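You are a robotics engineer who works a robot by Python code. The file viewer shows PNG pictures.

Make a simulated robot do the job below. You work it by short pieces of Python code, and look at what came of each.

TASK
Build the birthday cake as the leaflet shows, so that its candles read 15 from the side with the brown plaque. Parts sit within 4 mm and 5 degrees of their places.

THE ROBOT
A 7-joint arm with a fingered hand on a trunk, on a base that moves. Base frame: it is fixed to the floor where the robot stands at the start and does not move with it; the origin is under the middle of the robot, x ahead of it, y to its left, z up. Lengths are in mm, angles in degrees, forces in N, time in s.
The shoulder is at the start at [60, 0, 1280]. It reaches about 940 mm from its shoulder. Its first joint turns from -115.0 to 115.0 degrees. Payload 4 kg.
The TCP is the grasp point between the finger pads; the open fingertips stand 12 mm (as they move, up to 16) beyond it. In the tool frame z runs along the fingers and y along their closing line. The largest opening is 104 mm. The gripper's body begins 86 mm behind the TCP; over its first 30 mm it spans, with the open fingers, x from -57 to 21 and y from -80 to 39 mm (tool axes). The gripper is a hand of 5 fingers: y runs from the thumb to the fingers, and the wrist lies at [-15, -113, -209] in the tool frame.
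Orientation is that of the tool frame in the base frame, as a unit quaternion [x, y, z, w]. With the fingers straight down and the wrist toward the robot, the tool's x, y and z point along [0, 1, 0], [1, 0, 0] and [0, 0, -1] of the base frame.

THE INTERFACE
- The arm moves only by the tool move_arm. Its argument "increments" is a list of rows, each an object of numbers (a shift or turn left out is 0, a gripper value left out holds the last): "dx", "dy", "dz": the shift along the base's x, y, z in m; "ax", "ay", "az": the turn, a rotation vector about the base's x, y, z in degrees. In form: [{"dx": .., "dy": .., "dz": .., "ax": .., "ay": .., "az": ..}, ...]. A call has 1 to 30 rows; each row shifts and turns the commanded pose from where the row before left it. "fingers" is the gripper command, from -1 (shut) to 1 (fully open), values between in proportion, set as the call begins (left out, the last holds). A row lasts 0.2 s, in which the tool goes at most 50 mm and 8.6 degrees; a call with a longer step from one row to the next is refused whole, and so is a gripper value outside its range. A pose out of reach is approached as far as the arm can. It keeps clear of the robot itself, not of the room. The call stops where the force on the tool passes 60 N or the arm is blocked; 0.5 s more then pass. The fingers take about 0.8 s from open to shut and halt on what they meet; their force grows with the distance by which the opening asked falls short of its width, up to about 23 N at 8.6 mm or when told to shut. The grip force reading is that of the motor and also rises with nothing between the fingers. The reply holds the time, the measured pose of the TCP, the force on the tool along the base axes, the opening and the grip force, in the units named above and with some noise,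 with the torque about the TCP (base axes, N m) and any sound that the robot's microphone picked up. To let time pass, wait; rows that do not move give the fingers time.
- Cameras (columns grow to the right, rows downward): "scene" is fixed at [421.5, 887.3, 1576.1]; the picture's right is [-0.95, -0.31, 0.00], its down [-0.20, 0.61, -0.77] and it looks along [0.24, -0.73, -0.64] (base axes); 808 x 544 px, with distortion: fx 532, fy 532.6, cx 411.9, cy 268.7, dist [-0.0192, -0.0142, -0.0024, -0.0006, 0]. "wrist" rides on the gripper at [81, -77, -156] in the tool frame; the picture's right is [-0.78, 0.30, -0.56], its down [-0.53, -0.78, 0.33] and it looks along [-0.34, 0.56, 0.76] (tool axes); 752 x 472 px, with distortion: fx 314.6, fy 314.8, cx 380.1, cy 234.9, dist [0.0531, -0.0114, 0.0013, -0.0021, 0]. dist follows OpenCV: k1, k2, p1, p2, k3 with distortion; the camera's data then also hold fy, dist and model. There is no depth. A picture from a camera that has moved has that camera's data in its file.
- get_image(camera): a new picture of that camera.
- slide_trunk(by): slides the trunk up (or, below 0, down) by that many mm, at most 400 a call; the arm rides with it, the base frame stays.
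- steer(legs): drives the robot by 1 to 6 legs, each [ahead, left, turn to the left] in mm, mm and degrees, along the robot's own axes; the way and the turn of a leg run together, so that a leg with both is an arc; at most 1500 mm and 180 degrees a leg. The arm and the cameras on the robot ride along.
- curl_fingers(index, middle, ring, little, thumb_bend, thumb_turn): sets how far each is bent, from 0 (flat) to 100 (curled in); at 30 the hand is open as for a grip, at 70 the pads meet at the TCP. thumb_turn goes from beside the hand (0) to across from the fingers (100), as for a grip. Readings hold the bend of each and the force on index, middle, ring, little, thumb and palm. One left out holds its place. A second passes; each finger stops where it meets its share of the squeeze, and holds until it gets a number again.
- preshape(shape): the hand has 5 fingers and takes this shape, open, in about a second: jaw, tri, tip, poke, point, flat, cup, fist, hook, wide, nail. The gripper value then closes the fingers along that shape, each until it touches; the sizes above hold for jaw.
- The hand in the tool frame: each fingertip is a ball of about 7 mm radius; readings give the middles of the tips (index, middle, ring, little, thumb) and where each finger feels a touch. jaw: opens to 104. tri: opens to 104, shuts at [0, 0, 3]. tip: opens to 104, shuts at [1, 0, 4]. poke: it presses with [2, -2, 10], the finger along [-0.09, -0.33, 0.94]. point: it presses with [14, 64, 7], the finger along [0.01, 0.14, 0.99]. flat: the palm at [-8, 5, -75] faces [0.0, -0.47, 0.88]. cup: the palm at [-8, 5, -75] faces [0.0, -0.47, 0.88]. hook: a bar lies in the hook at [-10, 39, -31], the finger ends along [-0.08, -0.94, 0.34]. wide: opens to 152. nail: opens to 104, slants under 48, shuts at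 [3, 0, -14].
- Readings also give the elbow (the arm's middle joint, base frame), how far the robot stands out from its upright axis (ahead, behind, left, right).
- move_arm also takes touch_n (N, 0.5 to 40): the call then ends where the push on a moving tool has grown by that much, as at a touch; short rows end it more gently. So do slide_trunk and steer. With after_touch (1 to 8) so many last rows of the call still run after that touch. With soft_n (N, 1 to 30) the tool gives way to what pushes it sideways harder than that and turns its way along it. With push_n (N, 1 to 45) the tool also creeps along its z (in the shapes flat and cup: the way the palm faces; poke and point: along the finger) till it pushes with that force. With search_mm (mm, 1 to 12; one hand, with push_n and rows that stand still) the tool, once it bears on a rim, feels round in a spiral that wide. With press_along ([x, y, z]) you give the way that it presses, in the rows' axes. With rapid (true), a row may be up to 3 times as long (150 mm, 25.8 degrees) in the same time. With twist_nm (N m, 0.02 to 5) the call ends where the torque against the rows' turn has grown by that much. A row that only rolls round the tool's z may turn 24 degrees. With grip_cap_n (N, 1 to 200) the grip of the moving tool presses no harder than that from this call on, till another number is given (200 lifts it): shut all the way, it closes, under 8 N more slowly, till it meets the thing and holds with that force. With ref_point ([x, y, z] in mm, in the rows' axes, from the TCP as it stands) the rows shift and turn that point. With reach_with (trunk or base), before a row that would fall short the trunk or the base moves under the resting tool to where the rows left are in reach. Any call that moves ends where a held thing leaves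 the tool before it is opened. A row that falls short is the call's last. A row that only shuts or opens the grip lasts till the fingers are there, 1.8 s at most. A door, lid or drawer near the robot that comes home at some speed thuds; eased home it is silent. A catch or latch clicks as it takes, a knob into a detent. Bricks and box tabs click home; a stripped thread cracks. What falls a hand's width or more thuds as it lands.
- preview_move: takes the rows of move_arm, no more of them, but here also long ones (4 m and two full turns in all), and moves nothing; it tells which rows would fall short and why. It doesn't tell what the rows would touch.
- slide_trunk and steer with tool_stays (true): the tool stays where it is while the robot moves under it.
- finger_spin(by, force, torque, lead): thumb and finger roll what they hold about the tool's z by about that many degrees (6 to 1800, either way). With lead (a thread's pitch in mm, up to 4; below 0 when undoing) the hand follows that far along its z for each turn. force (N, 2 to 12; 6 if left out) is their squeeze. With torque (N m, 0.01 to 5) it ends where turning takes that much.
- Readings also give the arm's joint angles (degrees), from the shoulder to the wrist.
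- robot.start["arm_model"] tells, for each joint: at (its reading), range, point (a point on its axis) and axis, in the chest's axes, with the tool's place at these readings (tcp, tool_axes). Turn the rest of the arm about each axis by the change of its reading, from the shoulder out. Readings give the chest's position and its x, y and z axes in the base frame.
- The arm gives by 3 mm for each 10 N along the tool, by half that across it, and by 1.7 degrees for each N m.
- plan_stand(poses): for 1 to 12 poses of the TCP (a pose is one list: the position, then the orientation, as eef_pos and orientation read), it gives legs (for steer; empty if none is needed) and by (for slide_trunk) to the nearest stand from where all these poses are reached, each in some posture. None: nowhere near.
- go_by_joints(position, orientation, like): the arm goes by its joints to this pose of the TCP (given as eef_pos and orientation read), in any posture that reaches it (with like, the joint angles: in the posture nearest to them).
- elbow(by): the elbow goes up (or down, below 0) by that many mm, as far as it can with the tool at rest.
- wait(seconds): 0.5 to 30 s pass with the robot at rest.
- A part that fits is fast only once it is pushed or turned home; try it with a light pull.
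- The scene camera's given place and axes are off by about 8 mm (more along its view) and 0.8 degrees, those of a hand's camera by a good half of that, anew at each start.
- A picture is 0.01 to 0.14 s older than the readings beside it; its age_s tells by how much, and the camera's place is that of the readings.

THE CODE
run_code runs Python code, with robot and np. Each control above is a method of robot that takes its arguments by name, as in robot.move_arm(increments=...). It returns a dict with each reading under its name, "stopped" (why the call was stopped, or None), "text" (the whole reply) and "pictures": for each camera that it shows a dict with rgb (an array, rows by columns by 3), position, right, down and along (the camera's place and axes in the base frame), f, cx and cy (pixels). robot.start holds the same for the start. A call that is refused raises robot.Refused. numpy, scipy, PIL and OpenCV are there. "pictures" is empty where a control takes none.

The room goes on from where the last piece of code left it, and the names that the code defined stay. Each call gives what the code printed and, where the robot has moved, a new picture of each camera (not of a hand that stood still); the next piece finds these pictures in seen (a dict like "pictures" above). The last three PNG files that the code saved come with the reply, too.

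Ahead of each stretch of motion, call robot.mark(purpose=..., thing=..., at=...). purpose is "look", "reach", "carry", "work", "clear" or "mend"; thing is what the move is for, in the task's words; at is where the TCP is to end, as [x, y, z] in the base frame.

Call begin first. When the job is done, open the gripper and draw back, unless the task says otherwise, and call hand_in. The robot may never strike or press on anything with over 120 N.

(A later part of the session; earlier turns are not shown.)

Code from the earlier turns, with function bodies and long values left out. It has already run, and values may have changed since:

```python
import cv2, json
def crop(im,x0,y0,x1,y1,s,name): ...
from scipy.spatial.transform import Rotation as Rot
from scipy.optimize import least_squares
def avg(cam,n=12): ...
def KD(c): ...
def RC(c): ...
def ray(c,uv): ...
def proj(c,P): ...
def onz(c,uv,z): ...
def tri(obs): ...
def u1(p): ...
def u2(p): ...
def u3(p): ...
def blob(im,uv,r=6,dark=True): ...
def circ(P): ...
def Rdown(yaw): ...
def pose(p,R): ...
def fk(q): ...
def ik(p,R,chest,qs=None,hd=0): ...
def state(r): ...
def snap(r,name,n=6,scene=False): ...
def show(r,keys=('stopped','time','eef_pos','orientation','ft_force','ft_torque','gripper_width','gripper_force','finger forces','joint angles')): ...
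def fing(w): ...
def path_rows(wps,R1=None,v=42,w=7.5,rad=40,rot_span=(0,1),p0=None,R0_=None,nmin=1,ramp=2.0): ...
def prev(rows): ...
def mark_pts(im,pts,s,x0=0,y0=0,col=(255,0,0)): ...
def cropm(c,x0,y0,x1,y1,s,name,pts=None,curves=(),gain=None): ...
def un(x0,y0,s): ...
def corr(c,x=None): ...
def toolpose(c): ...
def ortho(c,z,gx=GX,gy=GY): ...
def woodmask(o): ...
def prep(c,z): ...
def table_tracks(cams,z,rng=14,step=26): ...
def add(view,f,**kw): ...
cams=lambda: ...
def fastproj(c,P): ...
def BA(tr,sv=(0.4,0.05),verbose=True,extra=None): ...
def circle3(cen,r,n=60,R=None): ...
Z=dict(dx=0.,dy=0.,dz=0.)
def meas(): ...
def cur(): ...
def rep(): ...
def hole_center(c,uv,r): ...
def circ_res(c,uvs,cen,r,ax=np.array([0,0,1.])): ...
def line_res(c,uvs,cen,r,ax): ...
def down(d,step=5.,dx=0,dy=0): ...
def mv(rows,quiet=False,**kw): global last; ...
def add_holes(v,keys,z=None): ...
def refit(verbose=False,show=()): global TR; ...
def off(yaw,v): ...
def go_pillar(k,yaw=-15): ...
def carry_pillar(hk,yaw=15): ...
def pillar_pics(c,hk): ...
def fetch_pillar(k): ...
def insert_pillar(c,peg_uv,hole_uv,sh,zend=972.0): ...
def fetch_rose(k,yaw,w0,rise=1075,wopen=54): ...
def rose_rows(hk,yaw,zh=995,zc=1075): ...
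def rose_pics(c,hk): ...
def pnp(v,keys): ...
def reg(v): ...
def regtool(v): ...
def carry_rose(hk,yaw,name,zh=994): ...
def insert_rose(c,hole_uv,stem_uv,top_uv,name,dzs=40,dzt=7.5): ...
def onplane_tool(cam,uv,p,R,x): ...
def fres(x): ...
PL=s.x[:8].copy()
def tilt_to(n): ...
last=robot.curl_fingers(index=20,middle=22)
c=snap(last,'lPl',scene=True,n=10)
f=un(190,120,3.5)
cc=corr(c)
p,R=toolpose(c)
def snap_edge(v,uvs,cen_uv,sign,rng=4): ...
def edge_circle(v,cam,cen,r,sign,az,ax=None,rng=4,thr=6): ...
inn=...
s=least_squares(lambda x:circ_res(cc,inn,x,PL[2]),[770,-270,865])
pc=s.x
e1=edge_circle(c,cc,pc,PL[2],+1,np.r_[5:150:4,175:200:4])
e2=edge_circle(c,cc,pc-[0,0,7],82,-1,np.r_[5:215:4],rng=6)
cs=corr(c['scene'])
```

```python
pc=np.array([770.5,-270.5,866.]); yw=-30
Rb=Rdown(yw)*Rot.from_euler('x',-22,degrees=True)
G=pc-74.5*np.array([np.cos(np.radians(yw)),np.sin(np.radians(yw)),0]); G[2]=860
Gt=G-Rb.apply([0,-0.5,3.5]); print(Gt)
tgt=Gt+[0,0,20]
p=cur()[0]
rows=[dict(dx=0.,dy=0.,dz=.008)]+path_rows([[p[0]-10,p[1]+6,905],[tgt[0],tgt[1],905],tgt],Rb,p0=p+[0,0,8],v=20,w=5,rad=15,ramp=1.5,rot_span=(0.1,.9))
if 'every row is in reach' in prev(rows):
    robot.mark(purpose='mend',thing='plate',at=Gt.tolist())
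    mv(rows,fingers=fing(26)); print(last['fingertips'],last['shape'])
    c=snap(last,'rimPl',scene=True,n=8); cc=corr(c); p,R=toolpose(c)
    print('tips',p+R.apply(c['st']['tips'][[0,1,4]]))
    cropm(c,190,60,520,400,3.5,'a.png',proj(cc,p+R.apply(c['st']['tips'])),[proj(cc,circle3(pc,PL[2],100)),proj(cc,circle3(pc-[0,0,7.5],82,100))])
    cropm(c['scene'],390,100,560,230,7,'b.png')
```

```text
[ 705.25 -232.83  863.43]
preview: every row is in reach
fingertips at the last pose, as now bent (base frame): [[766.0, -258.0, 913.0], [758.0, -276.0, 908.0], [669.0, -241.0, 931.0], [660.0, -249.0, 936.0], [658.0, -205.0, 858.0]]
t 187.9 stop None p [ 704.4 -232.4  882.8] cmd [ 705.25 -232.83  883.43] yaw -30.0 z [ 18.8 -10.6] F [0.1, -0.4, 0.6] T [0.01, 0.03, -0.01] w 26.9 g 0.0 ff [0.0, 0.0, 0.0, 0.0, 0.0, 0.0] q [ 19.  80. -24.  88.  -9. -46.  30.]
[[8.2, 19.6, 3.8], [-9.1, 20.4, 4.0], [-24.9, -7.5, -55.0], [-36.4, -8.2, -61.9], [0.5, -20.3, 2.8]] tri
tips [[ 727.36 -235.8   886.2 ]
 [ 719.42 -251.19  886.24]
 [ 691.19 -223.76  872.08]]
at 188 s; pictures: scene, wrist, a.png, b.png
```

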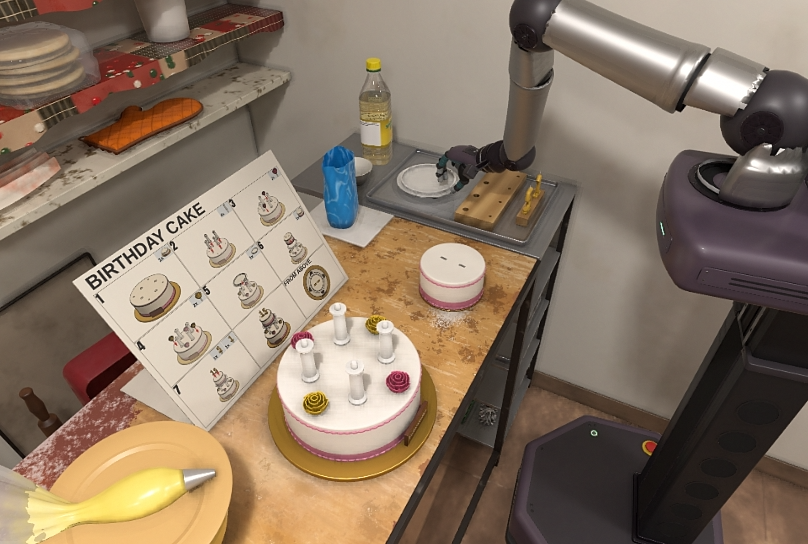

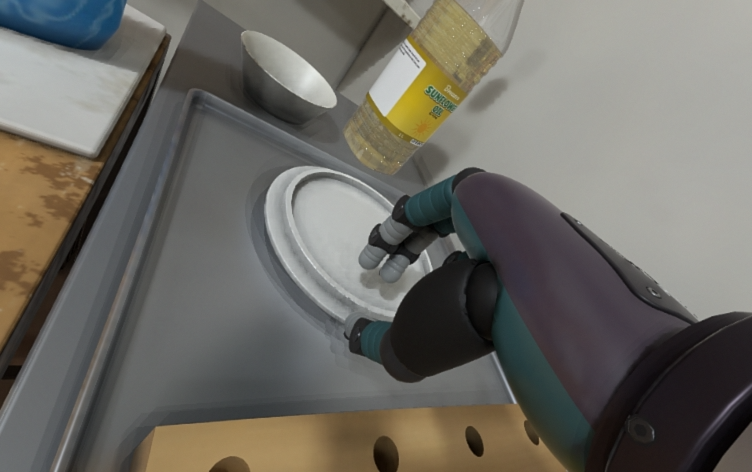

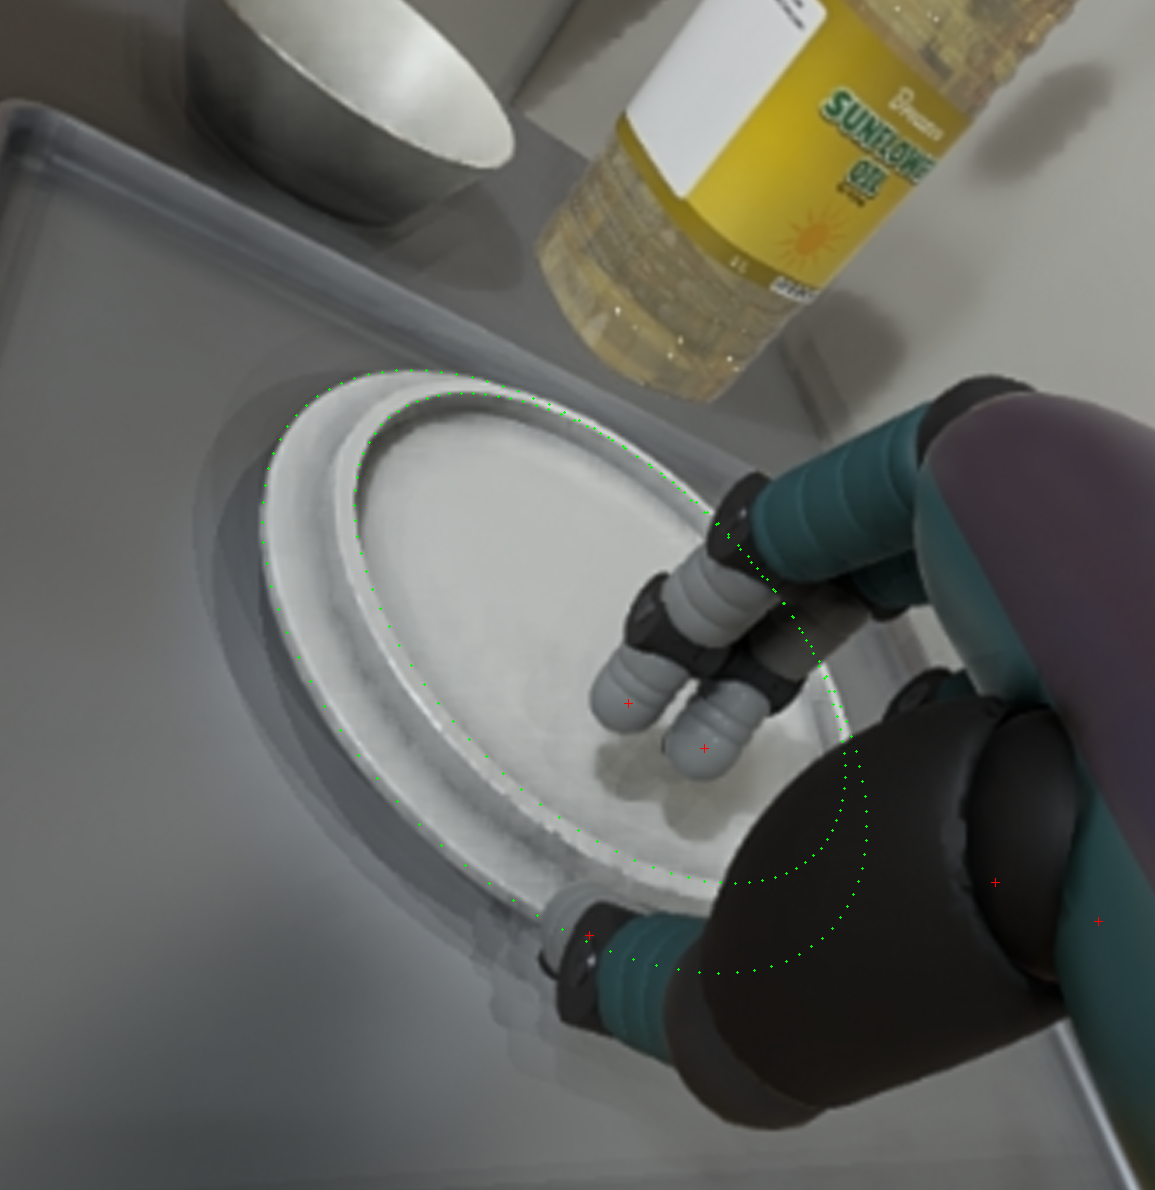

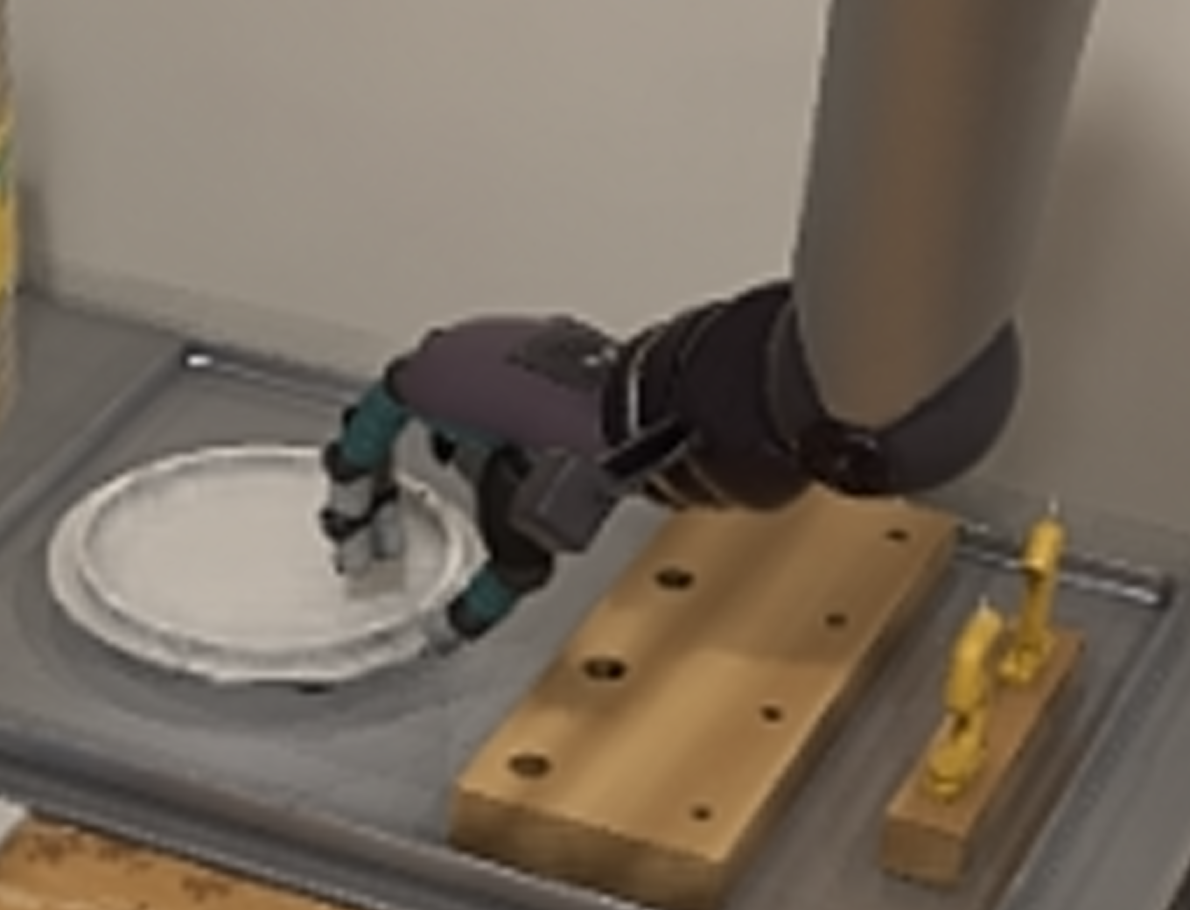

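```python
import inspect
print(cur())
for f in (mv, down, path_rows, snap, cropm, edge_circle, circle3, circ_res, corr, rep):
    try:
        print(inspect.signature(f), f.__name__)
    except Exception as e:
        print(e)
from PIL import Image
w=robot.get_image(camera='wrist'); s=robot.get_image(camera='scene')
def getp(r,name):
    return r['pictures'][name] if 'pictures' in r else r
Image.fromarray(getp(w,'wrist')['rgb']).resize((1504,944),Image.LANCZOS).save('w_now.png')
Image.fromarray(getp(s,'scene')['rgb']).resize((1616,1088),Image.LANCZOS).save('s_now.png')
print(last['text'])
```

```text
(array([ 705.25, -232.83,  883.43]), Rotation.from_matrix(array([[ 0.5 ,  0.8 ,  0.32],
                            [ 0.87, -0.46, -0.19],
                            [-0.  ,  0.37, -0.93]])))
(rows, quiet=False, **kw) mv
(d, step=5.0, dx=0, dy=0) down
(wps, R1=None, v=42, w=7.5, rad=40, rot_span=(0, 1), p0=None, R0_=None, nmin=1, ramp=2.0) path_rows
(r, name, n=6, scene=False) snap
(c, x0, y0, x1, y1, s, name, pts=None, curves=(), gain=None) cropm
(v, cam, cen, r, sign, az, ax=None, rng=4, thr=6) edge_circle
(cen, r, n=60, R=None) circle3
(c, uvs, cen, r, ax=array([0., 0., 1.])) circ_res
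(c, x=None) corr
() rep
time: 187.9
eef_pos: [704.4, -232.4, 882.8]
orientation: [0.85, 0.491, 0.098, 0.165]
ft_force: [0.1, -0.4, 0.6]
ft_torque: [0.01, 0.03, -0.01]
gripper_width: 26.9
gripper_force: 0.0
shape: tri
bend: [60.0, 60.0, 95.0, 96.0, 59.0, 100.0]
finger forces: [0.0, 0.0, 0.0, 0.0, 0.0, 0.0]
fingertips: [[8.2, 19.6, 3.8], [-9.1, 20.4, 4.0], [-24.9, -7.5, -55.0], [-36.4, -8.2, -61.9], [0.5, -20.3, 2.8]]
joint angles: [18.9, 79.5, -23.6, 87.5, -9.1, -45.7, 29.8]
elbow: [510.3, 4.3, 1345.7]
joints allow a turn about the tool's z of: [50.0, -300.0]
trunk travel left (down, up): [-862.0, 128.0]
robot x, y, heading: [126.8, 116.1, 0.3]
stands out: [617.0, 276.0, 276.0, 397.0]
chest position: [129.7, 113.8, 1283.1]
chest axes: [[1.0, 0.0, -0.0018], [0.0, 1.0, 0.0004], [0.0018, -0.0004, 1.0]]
at 188 s; pictures: w_now.png, s_now.png
```

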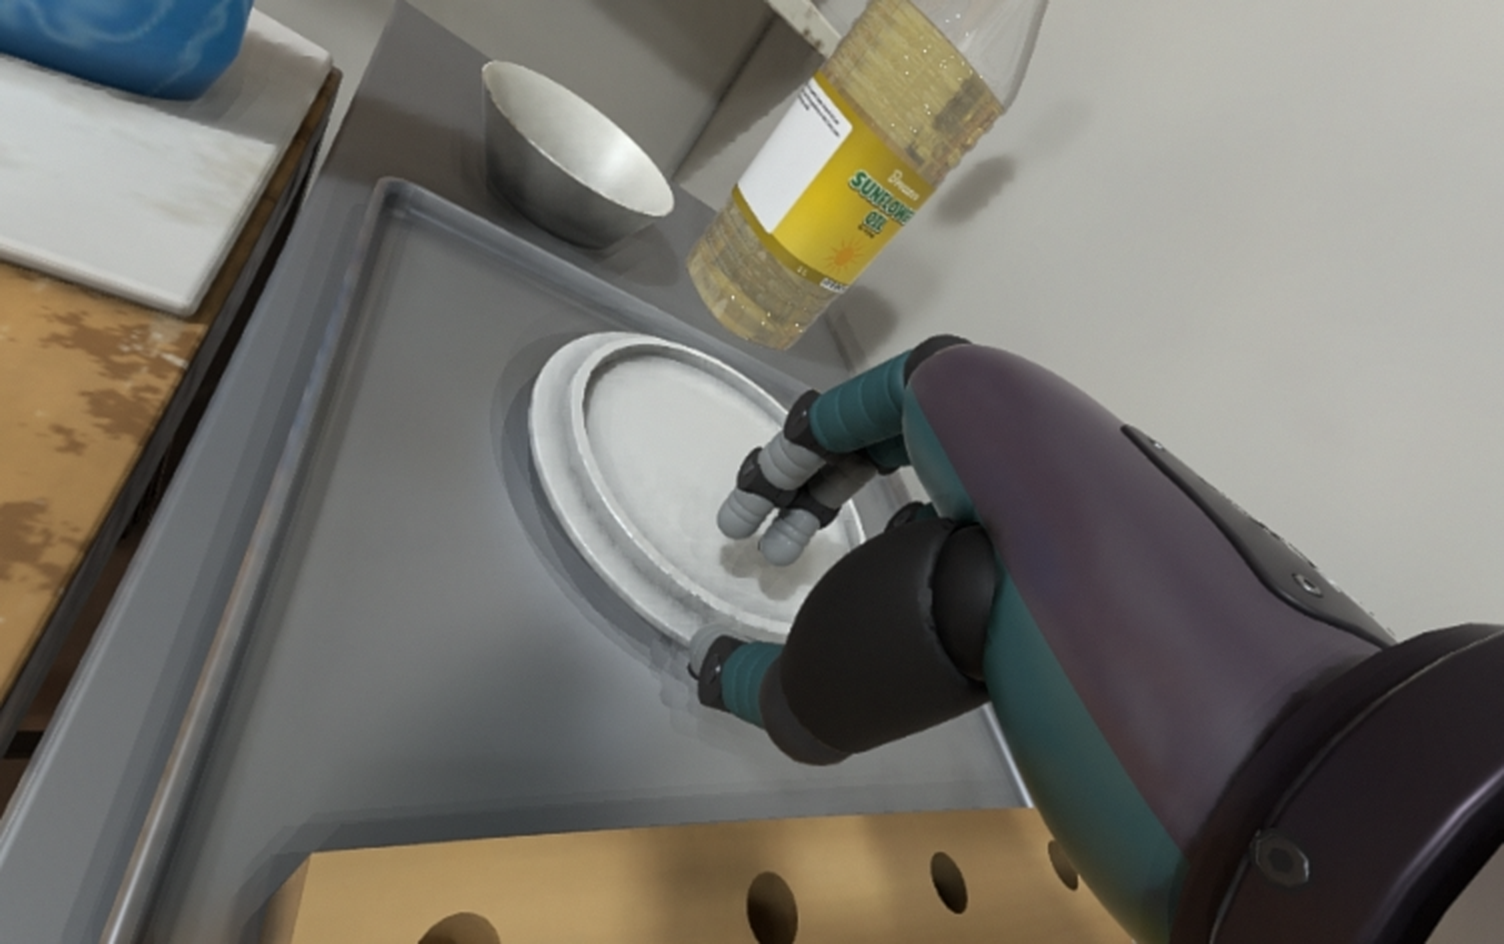

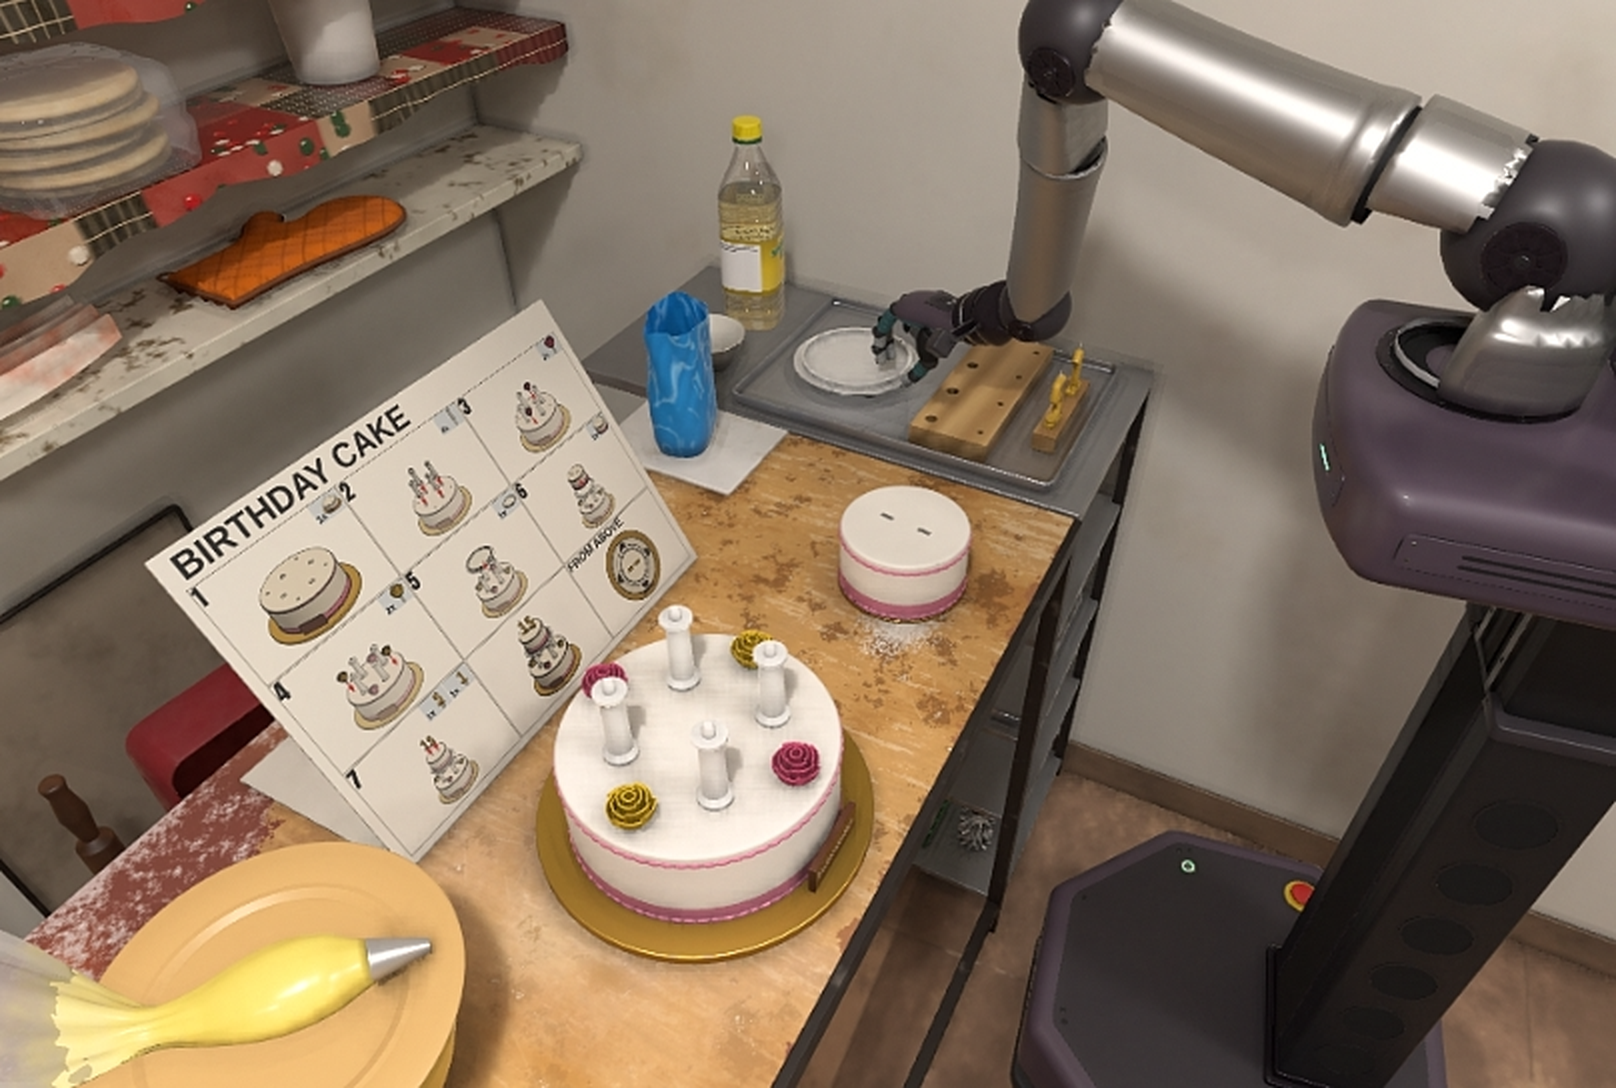

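```python
robot.mark(purpose='reach', thing='separator plate', at=[705.2,-232.8,863.4])
rows=down(14,5)+down(8,2)
r=mv(rows,touch_n=1.5)
print(cur()[0])
print(last['text'])
```

```text
t 189.9 stop stopped in row 7: the force on the tool changed by as much as was asked; the commanded pose now lies on the row's line, as far along as the tool got p [ 704.4 -231.3  863.9] cmd [ 705.25 -232.83  863.92] yaw -30.1 z [ 18.9 -10.5] F [0.3, -0.1, 1.6] T [0.0, 0.05, 0.01] w 26.7 g 0.2 ff [0.1, 0.0, 0.0, 0.0, 1.1, 0.0] q [ 19.  82. -23.  85.  -8. -46.  29.]
   | touch: [-, -, -, -, [4.0, -24.3, 11.8]]
   | stopped in row 7: the force on the tool changed by as much as was asked; the commanded pose now lies on the row's line, as far along as the tool got
[ 705.25 -232.83  863.92]
time: 189.9
eef_pos: [704.4, -231.3, 863.9]
orientation: [0.85, 0.491, 0.099, 0.165]
ft_force: [0.3, -0.1, 1.6]
ft_torque: [0.0, 0.05, 0.01]
gripper_width: 26.7
gripper_force: 0.2
shape: tri
bend: [60.0, 60.0, 95.0, 96.0, 60.0, 100.0]
finger forces: [0.1, 0.0, 0.0, 0.0, 1.1, 0.0]
fingertips: [[8.2, 19.6, 3.8], [-9.1, 20.4, 4.0], [-24.9, -7.5, -55.0], [-36.4, -8.2, -61.9], [0.5, -20.3, 2.8]]
touch: [-, -, -, -, [4.0, -24.3, 11.8]]
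joint angles: [19.2, 82.4, -23.1, 85.2, -7.8, -46.1, 29.1]
elbow: [514.6, -0.1, 1328.9]
joints allow a turn about the tool's z of: [50.0, -290.0]
trunk travel left (down, up): [-864.0, 126.0]
robot x, y, heading: [126.8, 116.1, 0.3]
stands out: [617.0, 276.0, 276.0, 396.0]
chest position: [129.6, 113.9, 1283.1]
chest axes: [[1.0, 0.0, -0.0018], [0.0, 1.0, 0.0003], [0.0018, -0.0003, 1.0]]
stopped in row 7: the force on the tool changed by as much as was asked; the commanded pose now lies on the row's line, as far along as the tool got
at 190 s; pictures: scene, wrist
```

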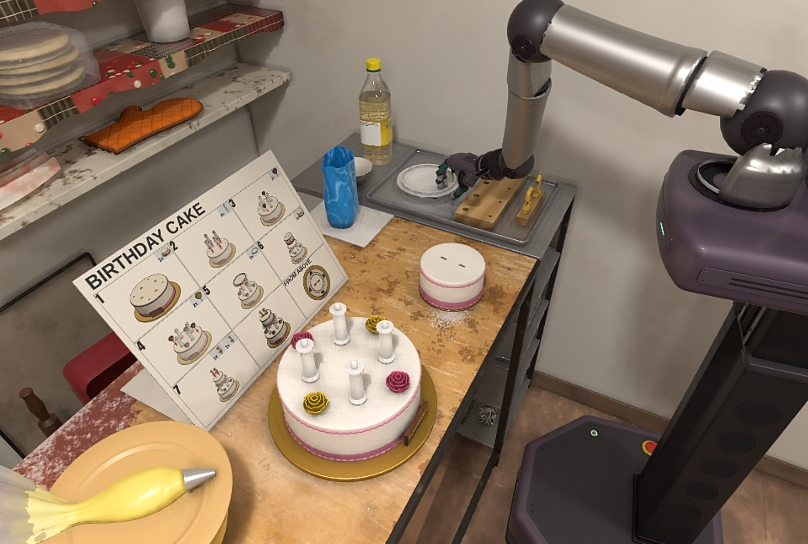

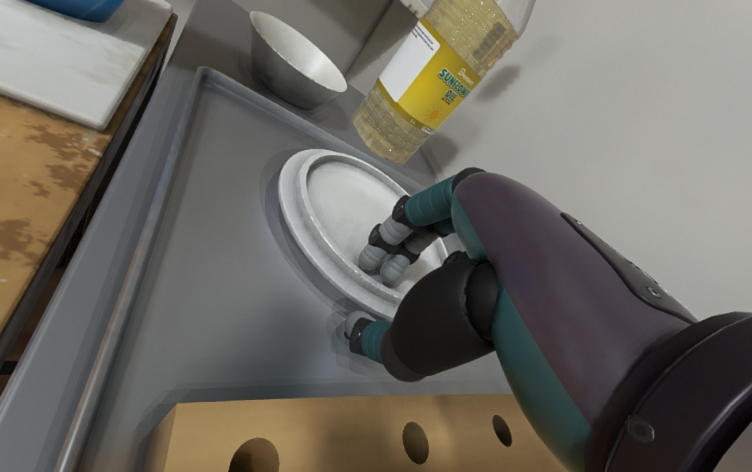

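```python
v0=snap(last,'rim0',4,scene=True)
r=mv([Z]*3,fingers=-1,grip_cap_n=18)
print(last['text'])
v1=snap(last,'rim1',4,scene=True)
cropm(v1,230,100,530,400,4,'a.png')
```

```text
t 191.6 stop None p [ 704.5 -231.3  864.4] cmd [ 705.25 -232.83  863.92] yaw -30.0 z [ 18.9 -10.6] F [-0.3, 0.2, 2.2] T [0.01, -0.03, -0.01] w 12.0 g 7.1 ff [1.2, 2.3, 0.0, 0.1, 4.2, 0.0] q [ 19.  82. -23.  85.  -8. -46.  29.]
   | mean force: [0.31, -0.49, 3.17]
   | touch: [[12.5, 7.4, 9.0], [-9.5, 2.2, 4.4], -, -, [-2.5, -12.1, 9.7]]
time: 191.6
eef_pos: [704.5, -231.3, 864.4]
orientation: [0.85, 0.491, 0.098, 0.166]
ft_force: [-0.3, 0.2, 2.2]
mean force: [0.31, -0.49, 3.17]
ft_torque: [0.01, -0.03, -0.01]
gripper_width: 12.0
gripper_force: 7.1
shape: tri
bend: [70.0, 70.0, 96.0, 97.0, 64.0, 100.0]
finger forces: [1.2, 2.3, 0.0, 0.1, 4.2, 0.0]
fingertips: [[7.6, 9.6, 3.0], [-9.4, 6.1, 4.9], [-25.4, -7.0, -58.4], [-37.4, -7.7, -62.9], [-0.3, -12.1, 1.7]]
touch: [[12.5, 7.4, 9.0], [-9.5, 2.2, 4.4], -, -, [-2.5, -12.1, 9.7]]
joint angles: [19.2, 82.3, -23.2, 85.2, -7.8, -46.1, 29.1]
elbow: [514.6, -0.1, 1328.9]
joints allow a turn about the tool's z of: [50.0, -290.0]
trunk travel left (down, up): [-864.0, 126.0]
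robot x, y, heading: [126.8, 116.1, 0.3]
stands out: [611.0, 276.0, 276.0, 395.0]
chest position: [129.5, 114.0, 1283.0]
chest axes: [[1.0, 0.0, -0.0017], [0.0, 1.0, 0.0002], [0.0017, -0.0002, 1.0]]
at 192 s; pictures: scene, wrist, a.png
```

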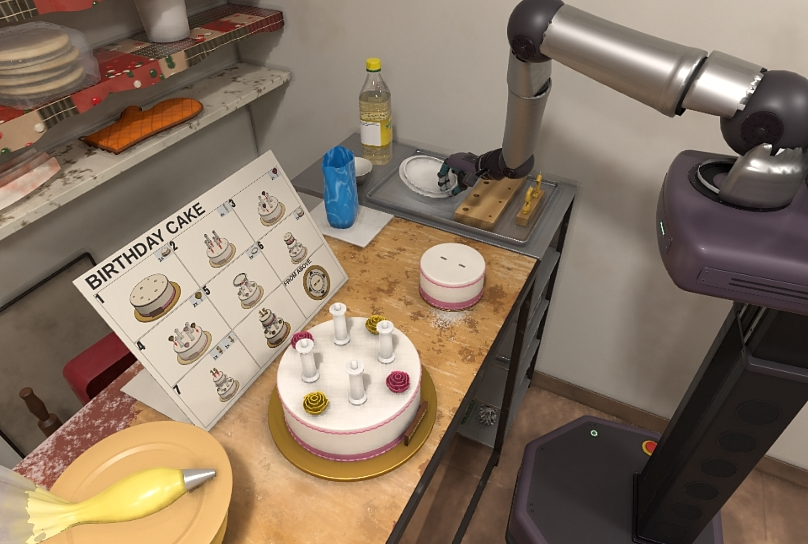

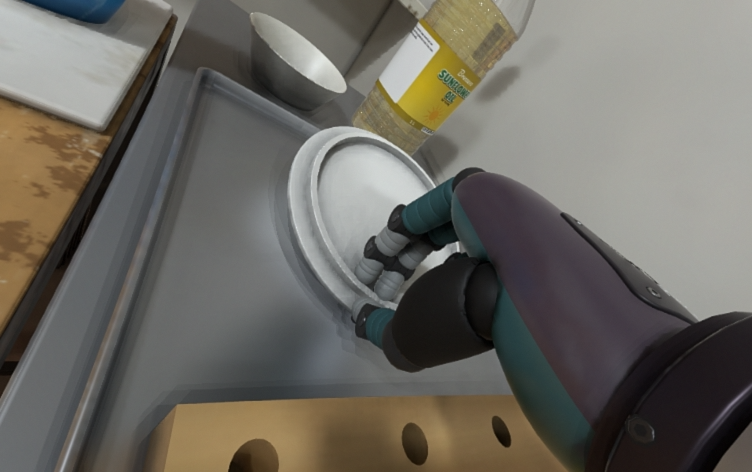

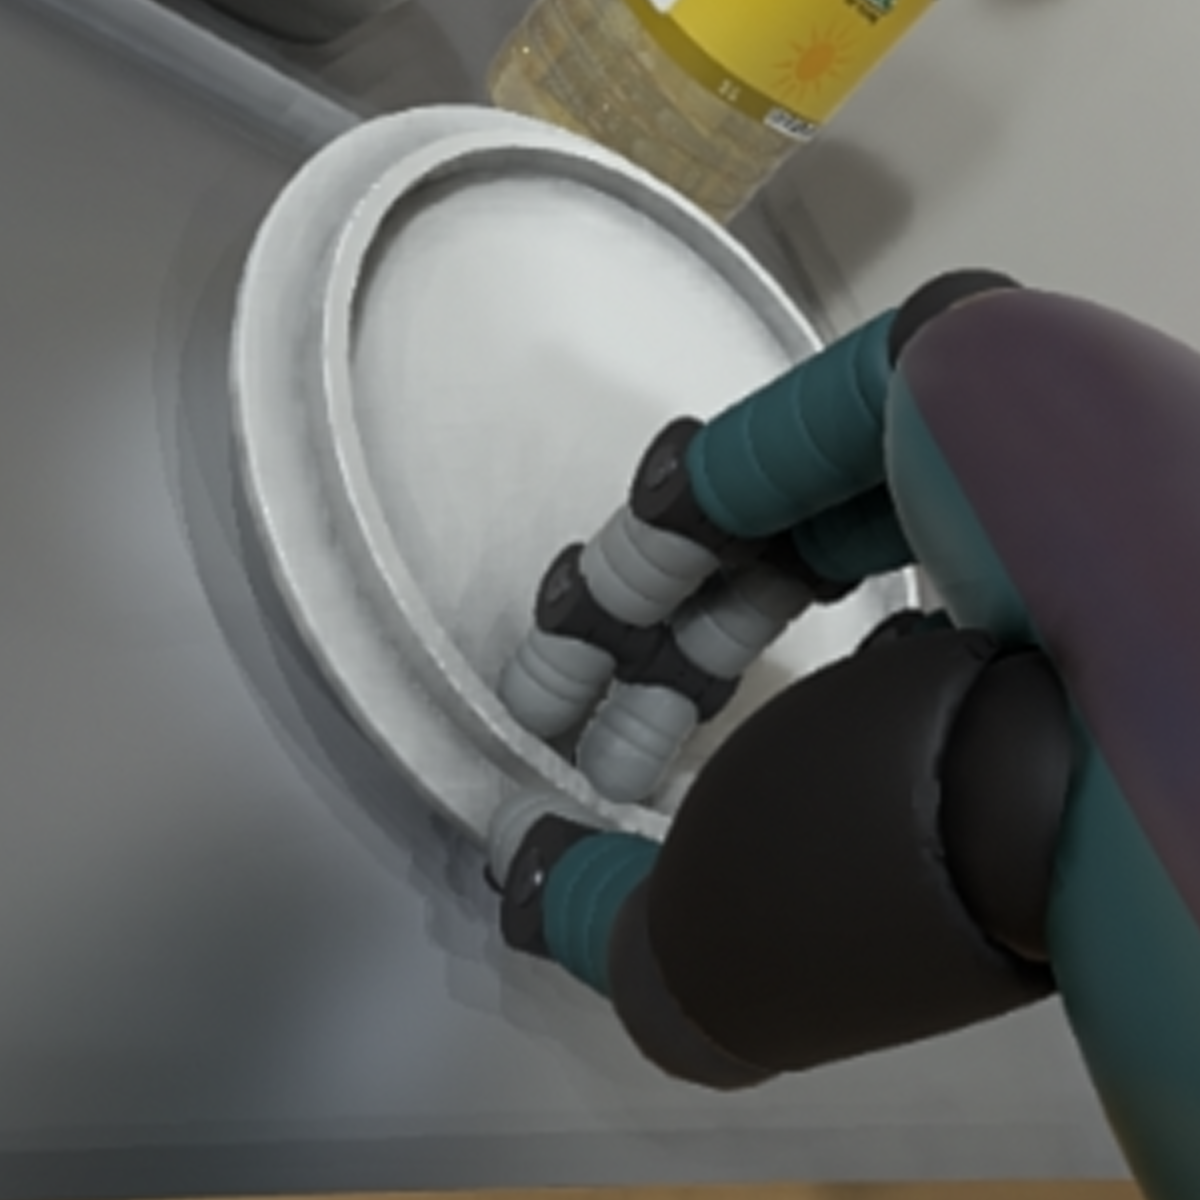

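```python
from scipy.optimize import least_squares
from scipy.spatial.transform import Rotation as Rot
U=un(230,100,4)
cam=corr(v1)
# hand-picked edge points
flange=[U(*p) for p in [(440,104),(360,122),(290,180),(248,270),(232,370),(245,480),(290,610),(360,720),(450,810),(520,112)]]
ringin=[U(*p) for p in [(510,146),(440,165),(385,215),(357,290),(352,380),(372,490),(430,620),(500,705),(590,160),(680,212),(760,290)]]
def fitplate(cam,flange,ringin,x0):
    def res(x):
        ax=Rot.from_rotvec([x[3],x[4],0]).apply([0,0,1.])
        c=x[:3]
        return np.concatenate([circ_res(cam,flange,c-ax*1.0,82,ax),circ_res(cam,ringin,c+ax*7.5,67.4,ax)])
    s=least_squares(res,x0,x_scale=[1,1,1,.01,.01])
    return s
s=fitplate(cam,flange,ringin,np.array([765,-268,870,-0.1,-0.2]))
ax=Rot.from_rotvec([s.x[3],s.x[4],0]).apply([0,0,1.])
print(s.x[:3],ax,np.degrees(np.arccos(ax[2])),np.degrees(np.arctan2(ax[1],ax[0])),np.round(s.fun,1))
p,R=meas()
Rp=Rot.from_rotvec([s.x[3],s.x[4],0])
for n,t in zip('imrlt',last['fingertips']):
    q=Rp.inv().apply(p+R.apply(t)-s.x[:3]); print(n,np.round([np.hypot(q[0],q[1]),np.degrees(np.arctan2(q[1],q[0])),q[2]],1), np.round(p+R.apply(t),1))
for n,t in zip('imrlt',last['touch']):
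    if t is None or isinstance(t,str): continue
    q=Rp.inv().apply(p+R.apply(t)-s.x[:3]); print('touch',n,np.round([np.hypot(q[0],q[1]),np.degrees(np.arctan2(q[1],q[0])),q[2]],1), np.round(p+R.apply(t),1))
cropm(v1['scene'],380,130,500,220,10,'b.png')
cropm(v0['scene'],380,130,500,220,10,'c.png')
```

```text
Traceback (most recent call last):
  File "code68", line 6, in <module>
    flange=[U(*p) for p in [(440,104),(360,122),(290,180),(248,270),(232,370),(245,480),(290,610),(360,720),(450,810),(520,112)]]
            ~^^^^
TypeError: un.<locals>.<lambda>() takes 1 positional argument but 2 were given
at 192 s; pictures: none, as the robot has not moved
```

```python
def U(x,y,x0=230,y0=100,s=4): return np.array([x0+(x+0.5)/s-0.5,y0+(y+0.5)/s-0.5])
try: print(un(230,100,4)([(440,104)]))
except Exception as e: print(e)
print(U(440,104))
flange=[U(*p) for p in [(440,104),(360,122),(290,180),(248,270),(232,370),(245,480),(290,610),(360,720),(450,810),(520,112)]]
ringin=[U(*p) for p in [(510,146),(440,165),(385,215),(357,290),(352,380),(372,490),(430,620),(500,705),(590,160),(680,212),(760,290)]]
def fitplate(cam,flange,ringin,x0):
    def res(x):
        ax=Rot.from_rotvec([x[3],x[4],0]).apply([0,0,1.])
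        c=x[:3]
        return np.concatenate([circ_res(cam,flange,c-ax*1.0,82,ax),circ_res(cam,ringin,c+ax*7.5,67.4,ax)])
    s=least_squares(res,x0,x_scale=[1,1,1,.01,.01])
    return s
s=fitplate(cam,flange,ringin,np.array([765,-268,870,-0.1,-0.2]))
ax=Rot.from_rotvec([s.x[3],s.x[4],0]).apply([0,0,1.])
print(s.x[:3],ax,np.degrees(np.arccos(ax[2])),np.degrees(np.arctan2(ax[1],ax[0])),np.round(s.fun,1))
p,R=meas()
Rp=Rot.from_rotvec([s.x[3],s.x[4],0])
for n,t in zip('imrlt',last['fingertips']):
    q=Rp.inv().apply(p+R.apply(t)-s.x[:3]); print(n,np.round([np.hypot(q[0],q[1]),np.degrees(np.arctan2(q[1],q[0])),q[2]],1), np.round(p+R.apply(t),1))
for n,t in zip('imrlt',last['touch']):
    if t is None or isinstance(t,str): continue
    q=Rp.inv().apply(p+R.apply(t)-s.x[:3]); print('touch',n,np.round([np.hypot(q[0],q[1]),np.degrees(np.arctan2(q[1],q[0])),q[2]],1), np.round(p+R.apply(t),1))
cropm(v1['scene'],380,130,500,220,10,'b.png')
cropm(v0['scene'],380,130,500,220,10,'c.png')
```

```text
can only concatenate tuple (not "float") to tuple
[339.62 125.62]
[ 771.98 -274.64  867.46] [-0.3   0.05  0.95] 17.579894371465198 171.29570631829097 [-0.1  0.1  0.  -0.1  0.5  0.6  0.7  0.1 -0.7  0.3 -0.1 -0.2 -0.1 -0.4 -0.5 -0.2  0.3 -0.3  0.1 -0.2  0. ]
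i [ 69.1 139.8  16.4] [ 717.  -229.7  865.3]
m [ 71.2 154.   16. ] [ 706.3 -243.2  862.1]
r [ 91.5 159.2  79. ] [ 667.  -239.2  915.7]
l [ 95.  166.   84.6] [ 658.9 -248.5  919.6]
t [ 89.7 147.5  16.4] [ 695.2 -226.3  858.2]
touch i [ 71.6 136.8   9.7] [ 719.6 -225.6  858.9]
touch m [ 75.2 153.9  16.1] [ 703.  -241.4  861.1]
touch t [ 88.8 149.4   8.7] [ 696.7 -229.7  850.8]
at 192 s; pictures: b.png, c.png
```

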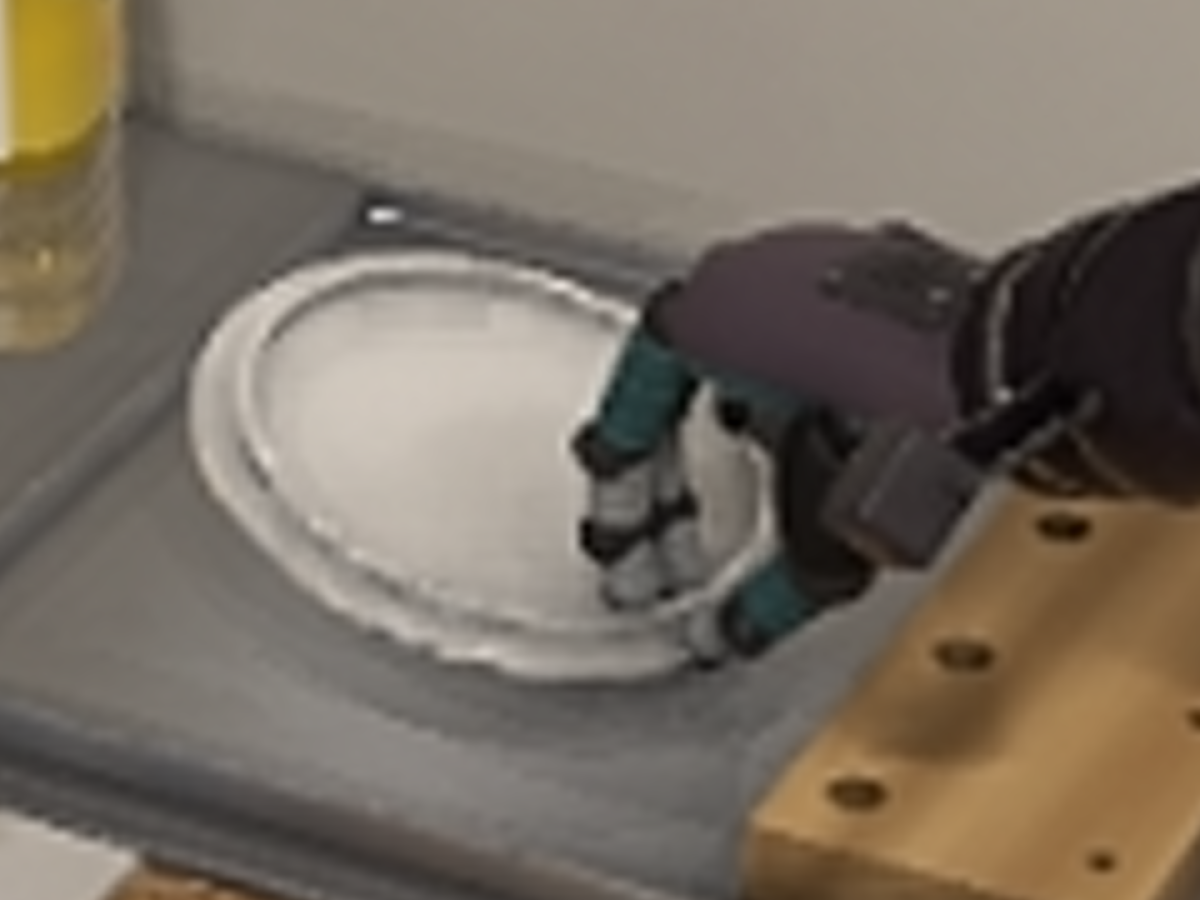

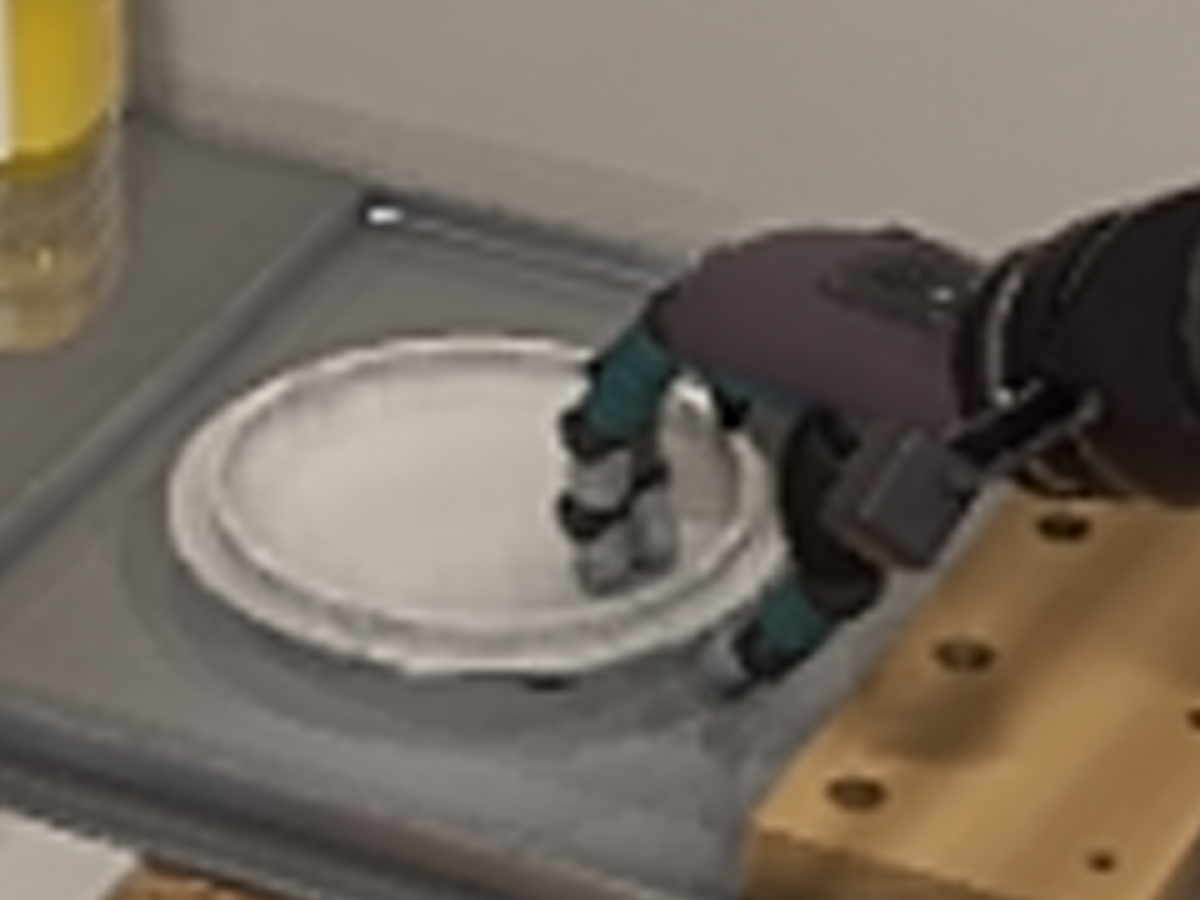

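```python
def ring3(c,r,ax,az):
    Rp=Rot.align_vectors([ax],[[0,0,1.]])[0]
    a=np.radians(np.asarray(az,float))
    return c+Rp.apply(np.c_[r*np.cos(a),r*np.sin(a),0*a])
def show_plate(v,cam,c,ax,name,box=(230,100,530,400),s=4,rf=82,ri=67.4,ro=71.8,h=7.5):
    az=np.arange(0,361,5)
    curves=[ring3(c,rf,ax,az),ring3(c+ax*h,ri,ax,az),ring3(c+ax*h,ro,ax,az)]
    img=Image.fromarray(np.clip(v['rgb'],0,255).astype(np.uint8)).crop(box).resize(((box[2]-box[0])*s,(box[3]-box[1])*s),Image.BICUBIC)
    from PIL import ImageDraw
    d=ImageDraw.Draw(img)
    for cv,col in zip(curves,['red','lime','blue']):
        for P in cv:
            u=np.array(proj(cam,P)).ravel()
            x=(u[0]+.5-box[0])*s;y=(u[1]+.5-box[1])*s
            d.ellipse([x-1.5,y-1.5,x+1.5,y+1.5],fill=col)
    if 'st' in v:
        try:
            p,R=toolpose(cam)
            if not hasattr(R,'apply'): R=Rot.from_matrix(R)
            for t in v['st']['tips']:
                u=np.array(proj(cam,p+R.apply(t))).ravel()
                x=(u[0]+.5-box[0])*s;y=(u[1]+.5-box[1])*s
                d.ellipse([x-4,y-4,x+4,y+4],outline='yellow')
        except Exception as e: print('tips',e)
    img.save(name)
show_plate(v0,corr(v0),np.array([770.5,-270.5,858.5]),np.array([0,0,1.]),'a.png')
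show_plate(v1,corr(v1),s.x[:3],ax,'b.png')
show_plate(v1['scene'],corr(v1['scene']),s.x[:3],ax,'c.png',box=(380,130,500,220),s=10)
print(corr(v1)['position'],v1['position'],corr(v0)['position'])
print(PL)
```

```text
[ 634.56 -104.69  980.26] [635.1 -97.8 979.7] [ 634.56 -104.79  979.95]
[ 769.81 -277.09   67.42  864.88   71.82   81.68  858.25  857.6 ]
at 192 s; pictures: a.png, b.png, c.png
```

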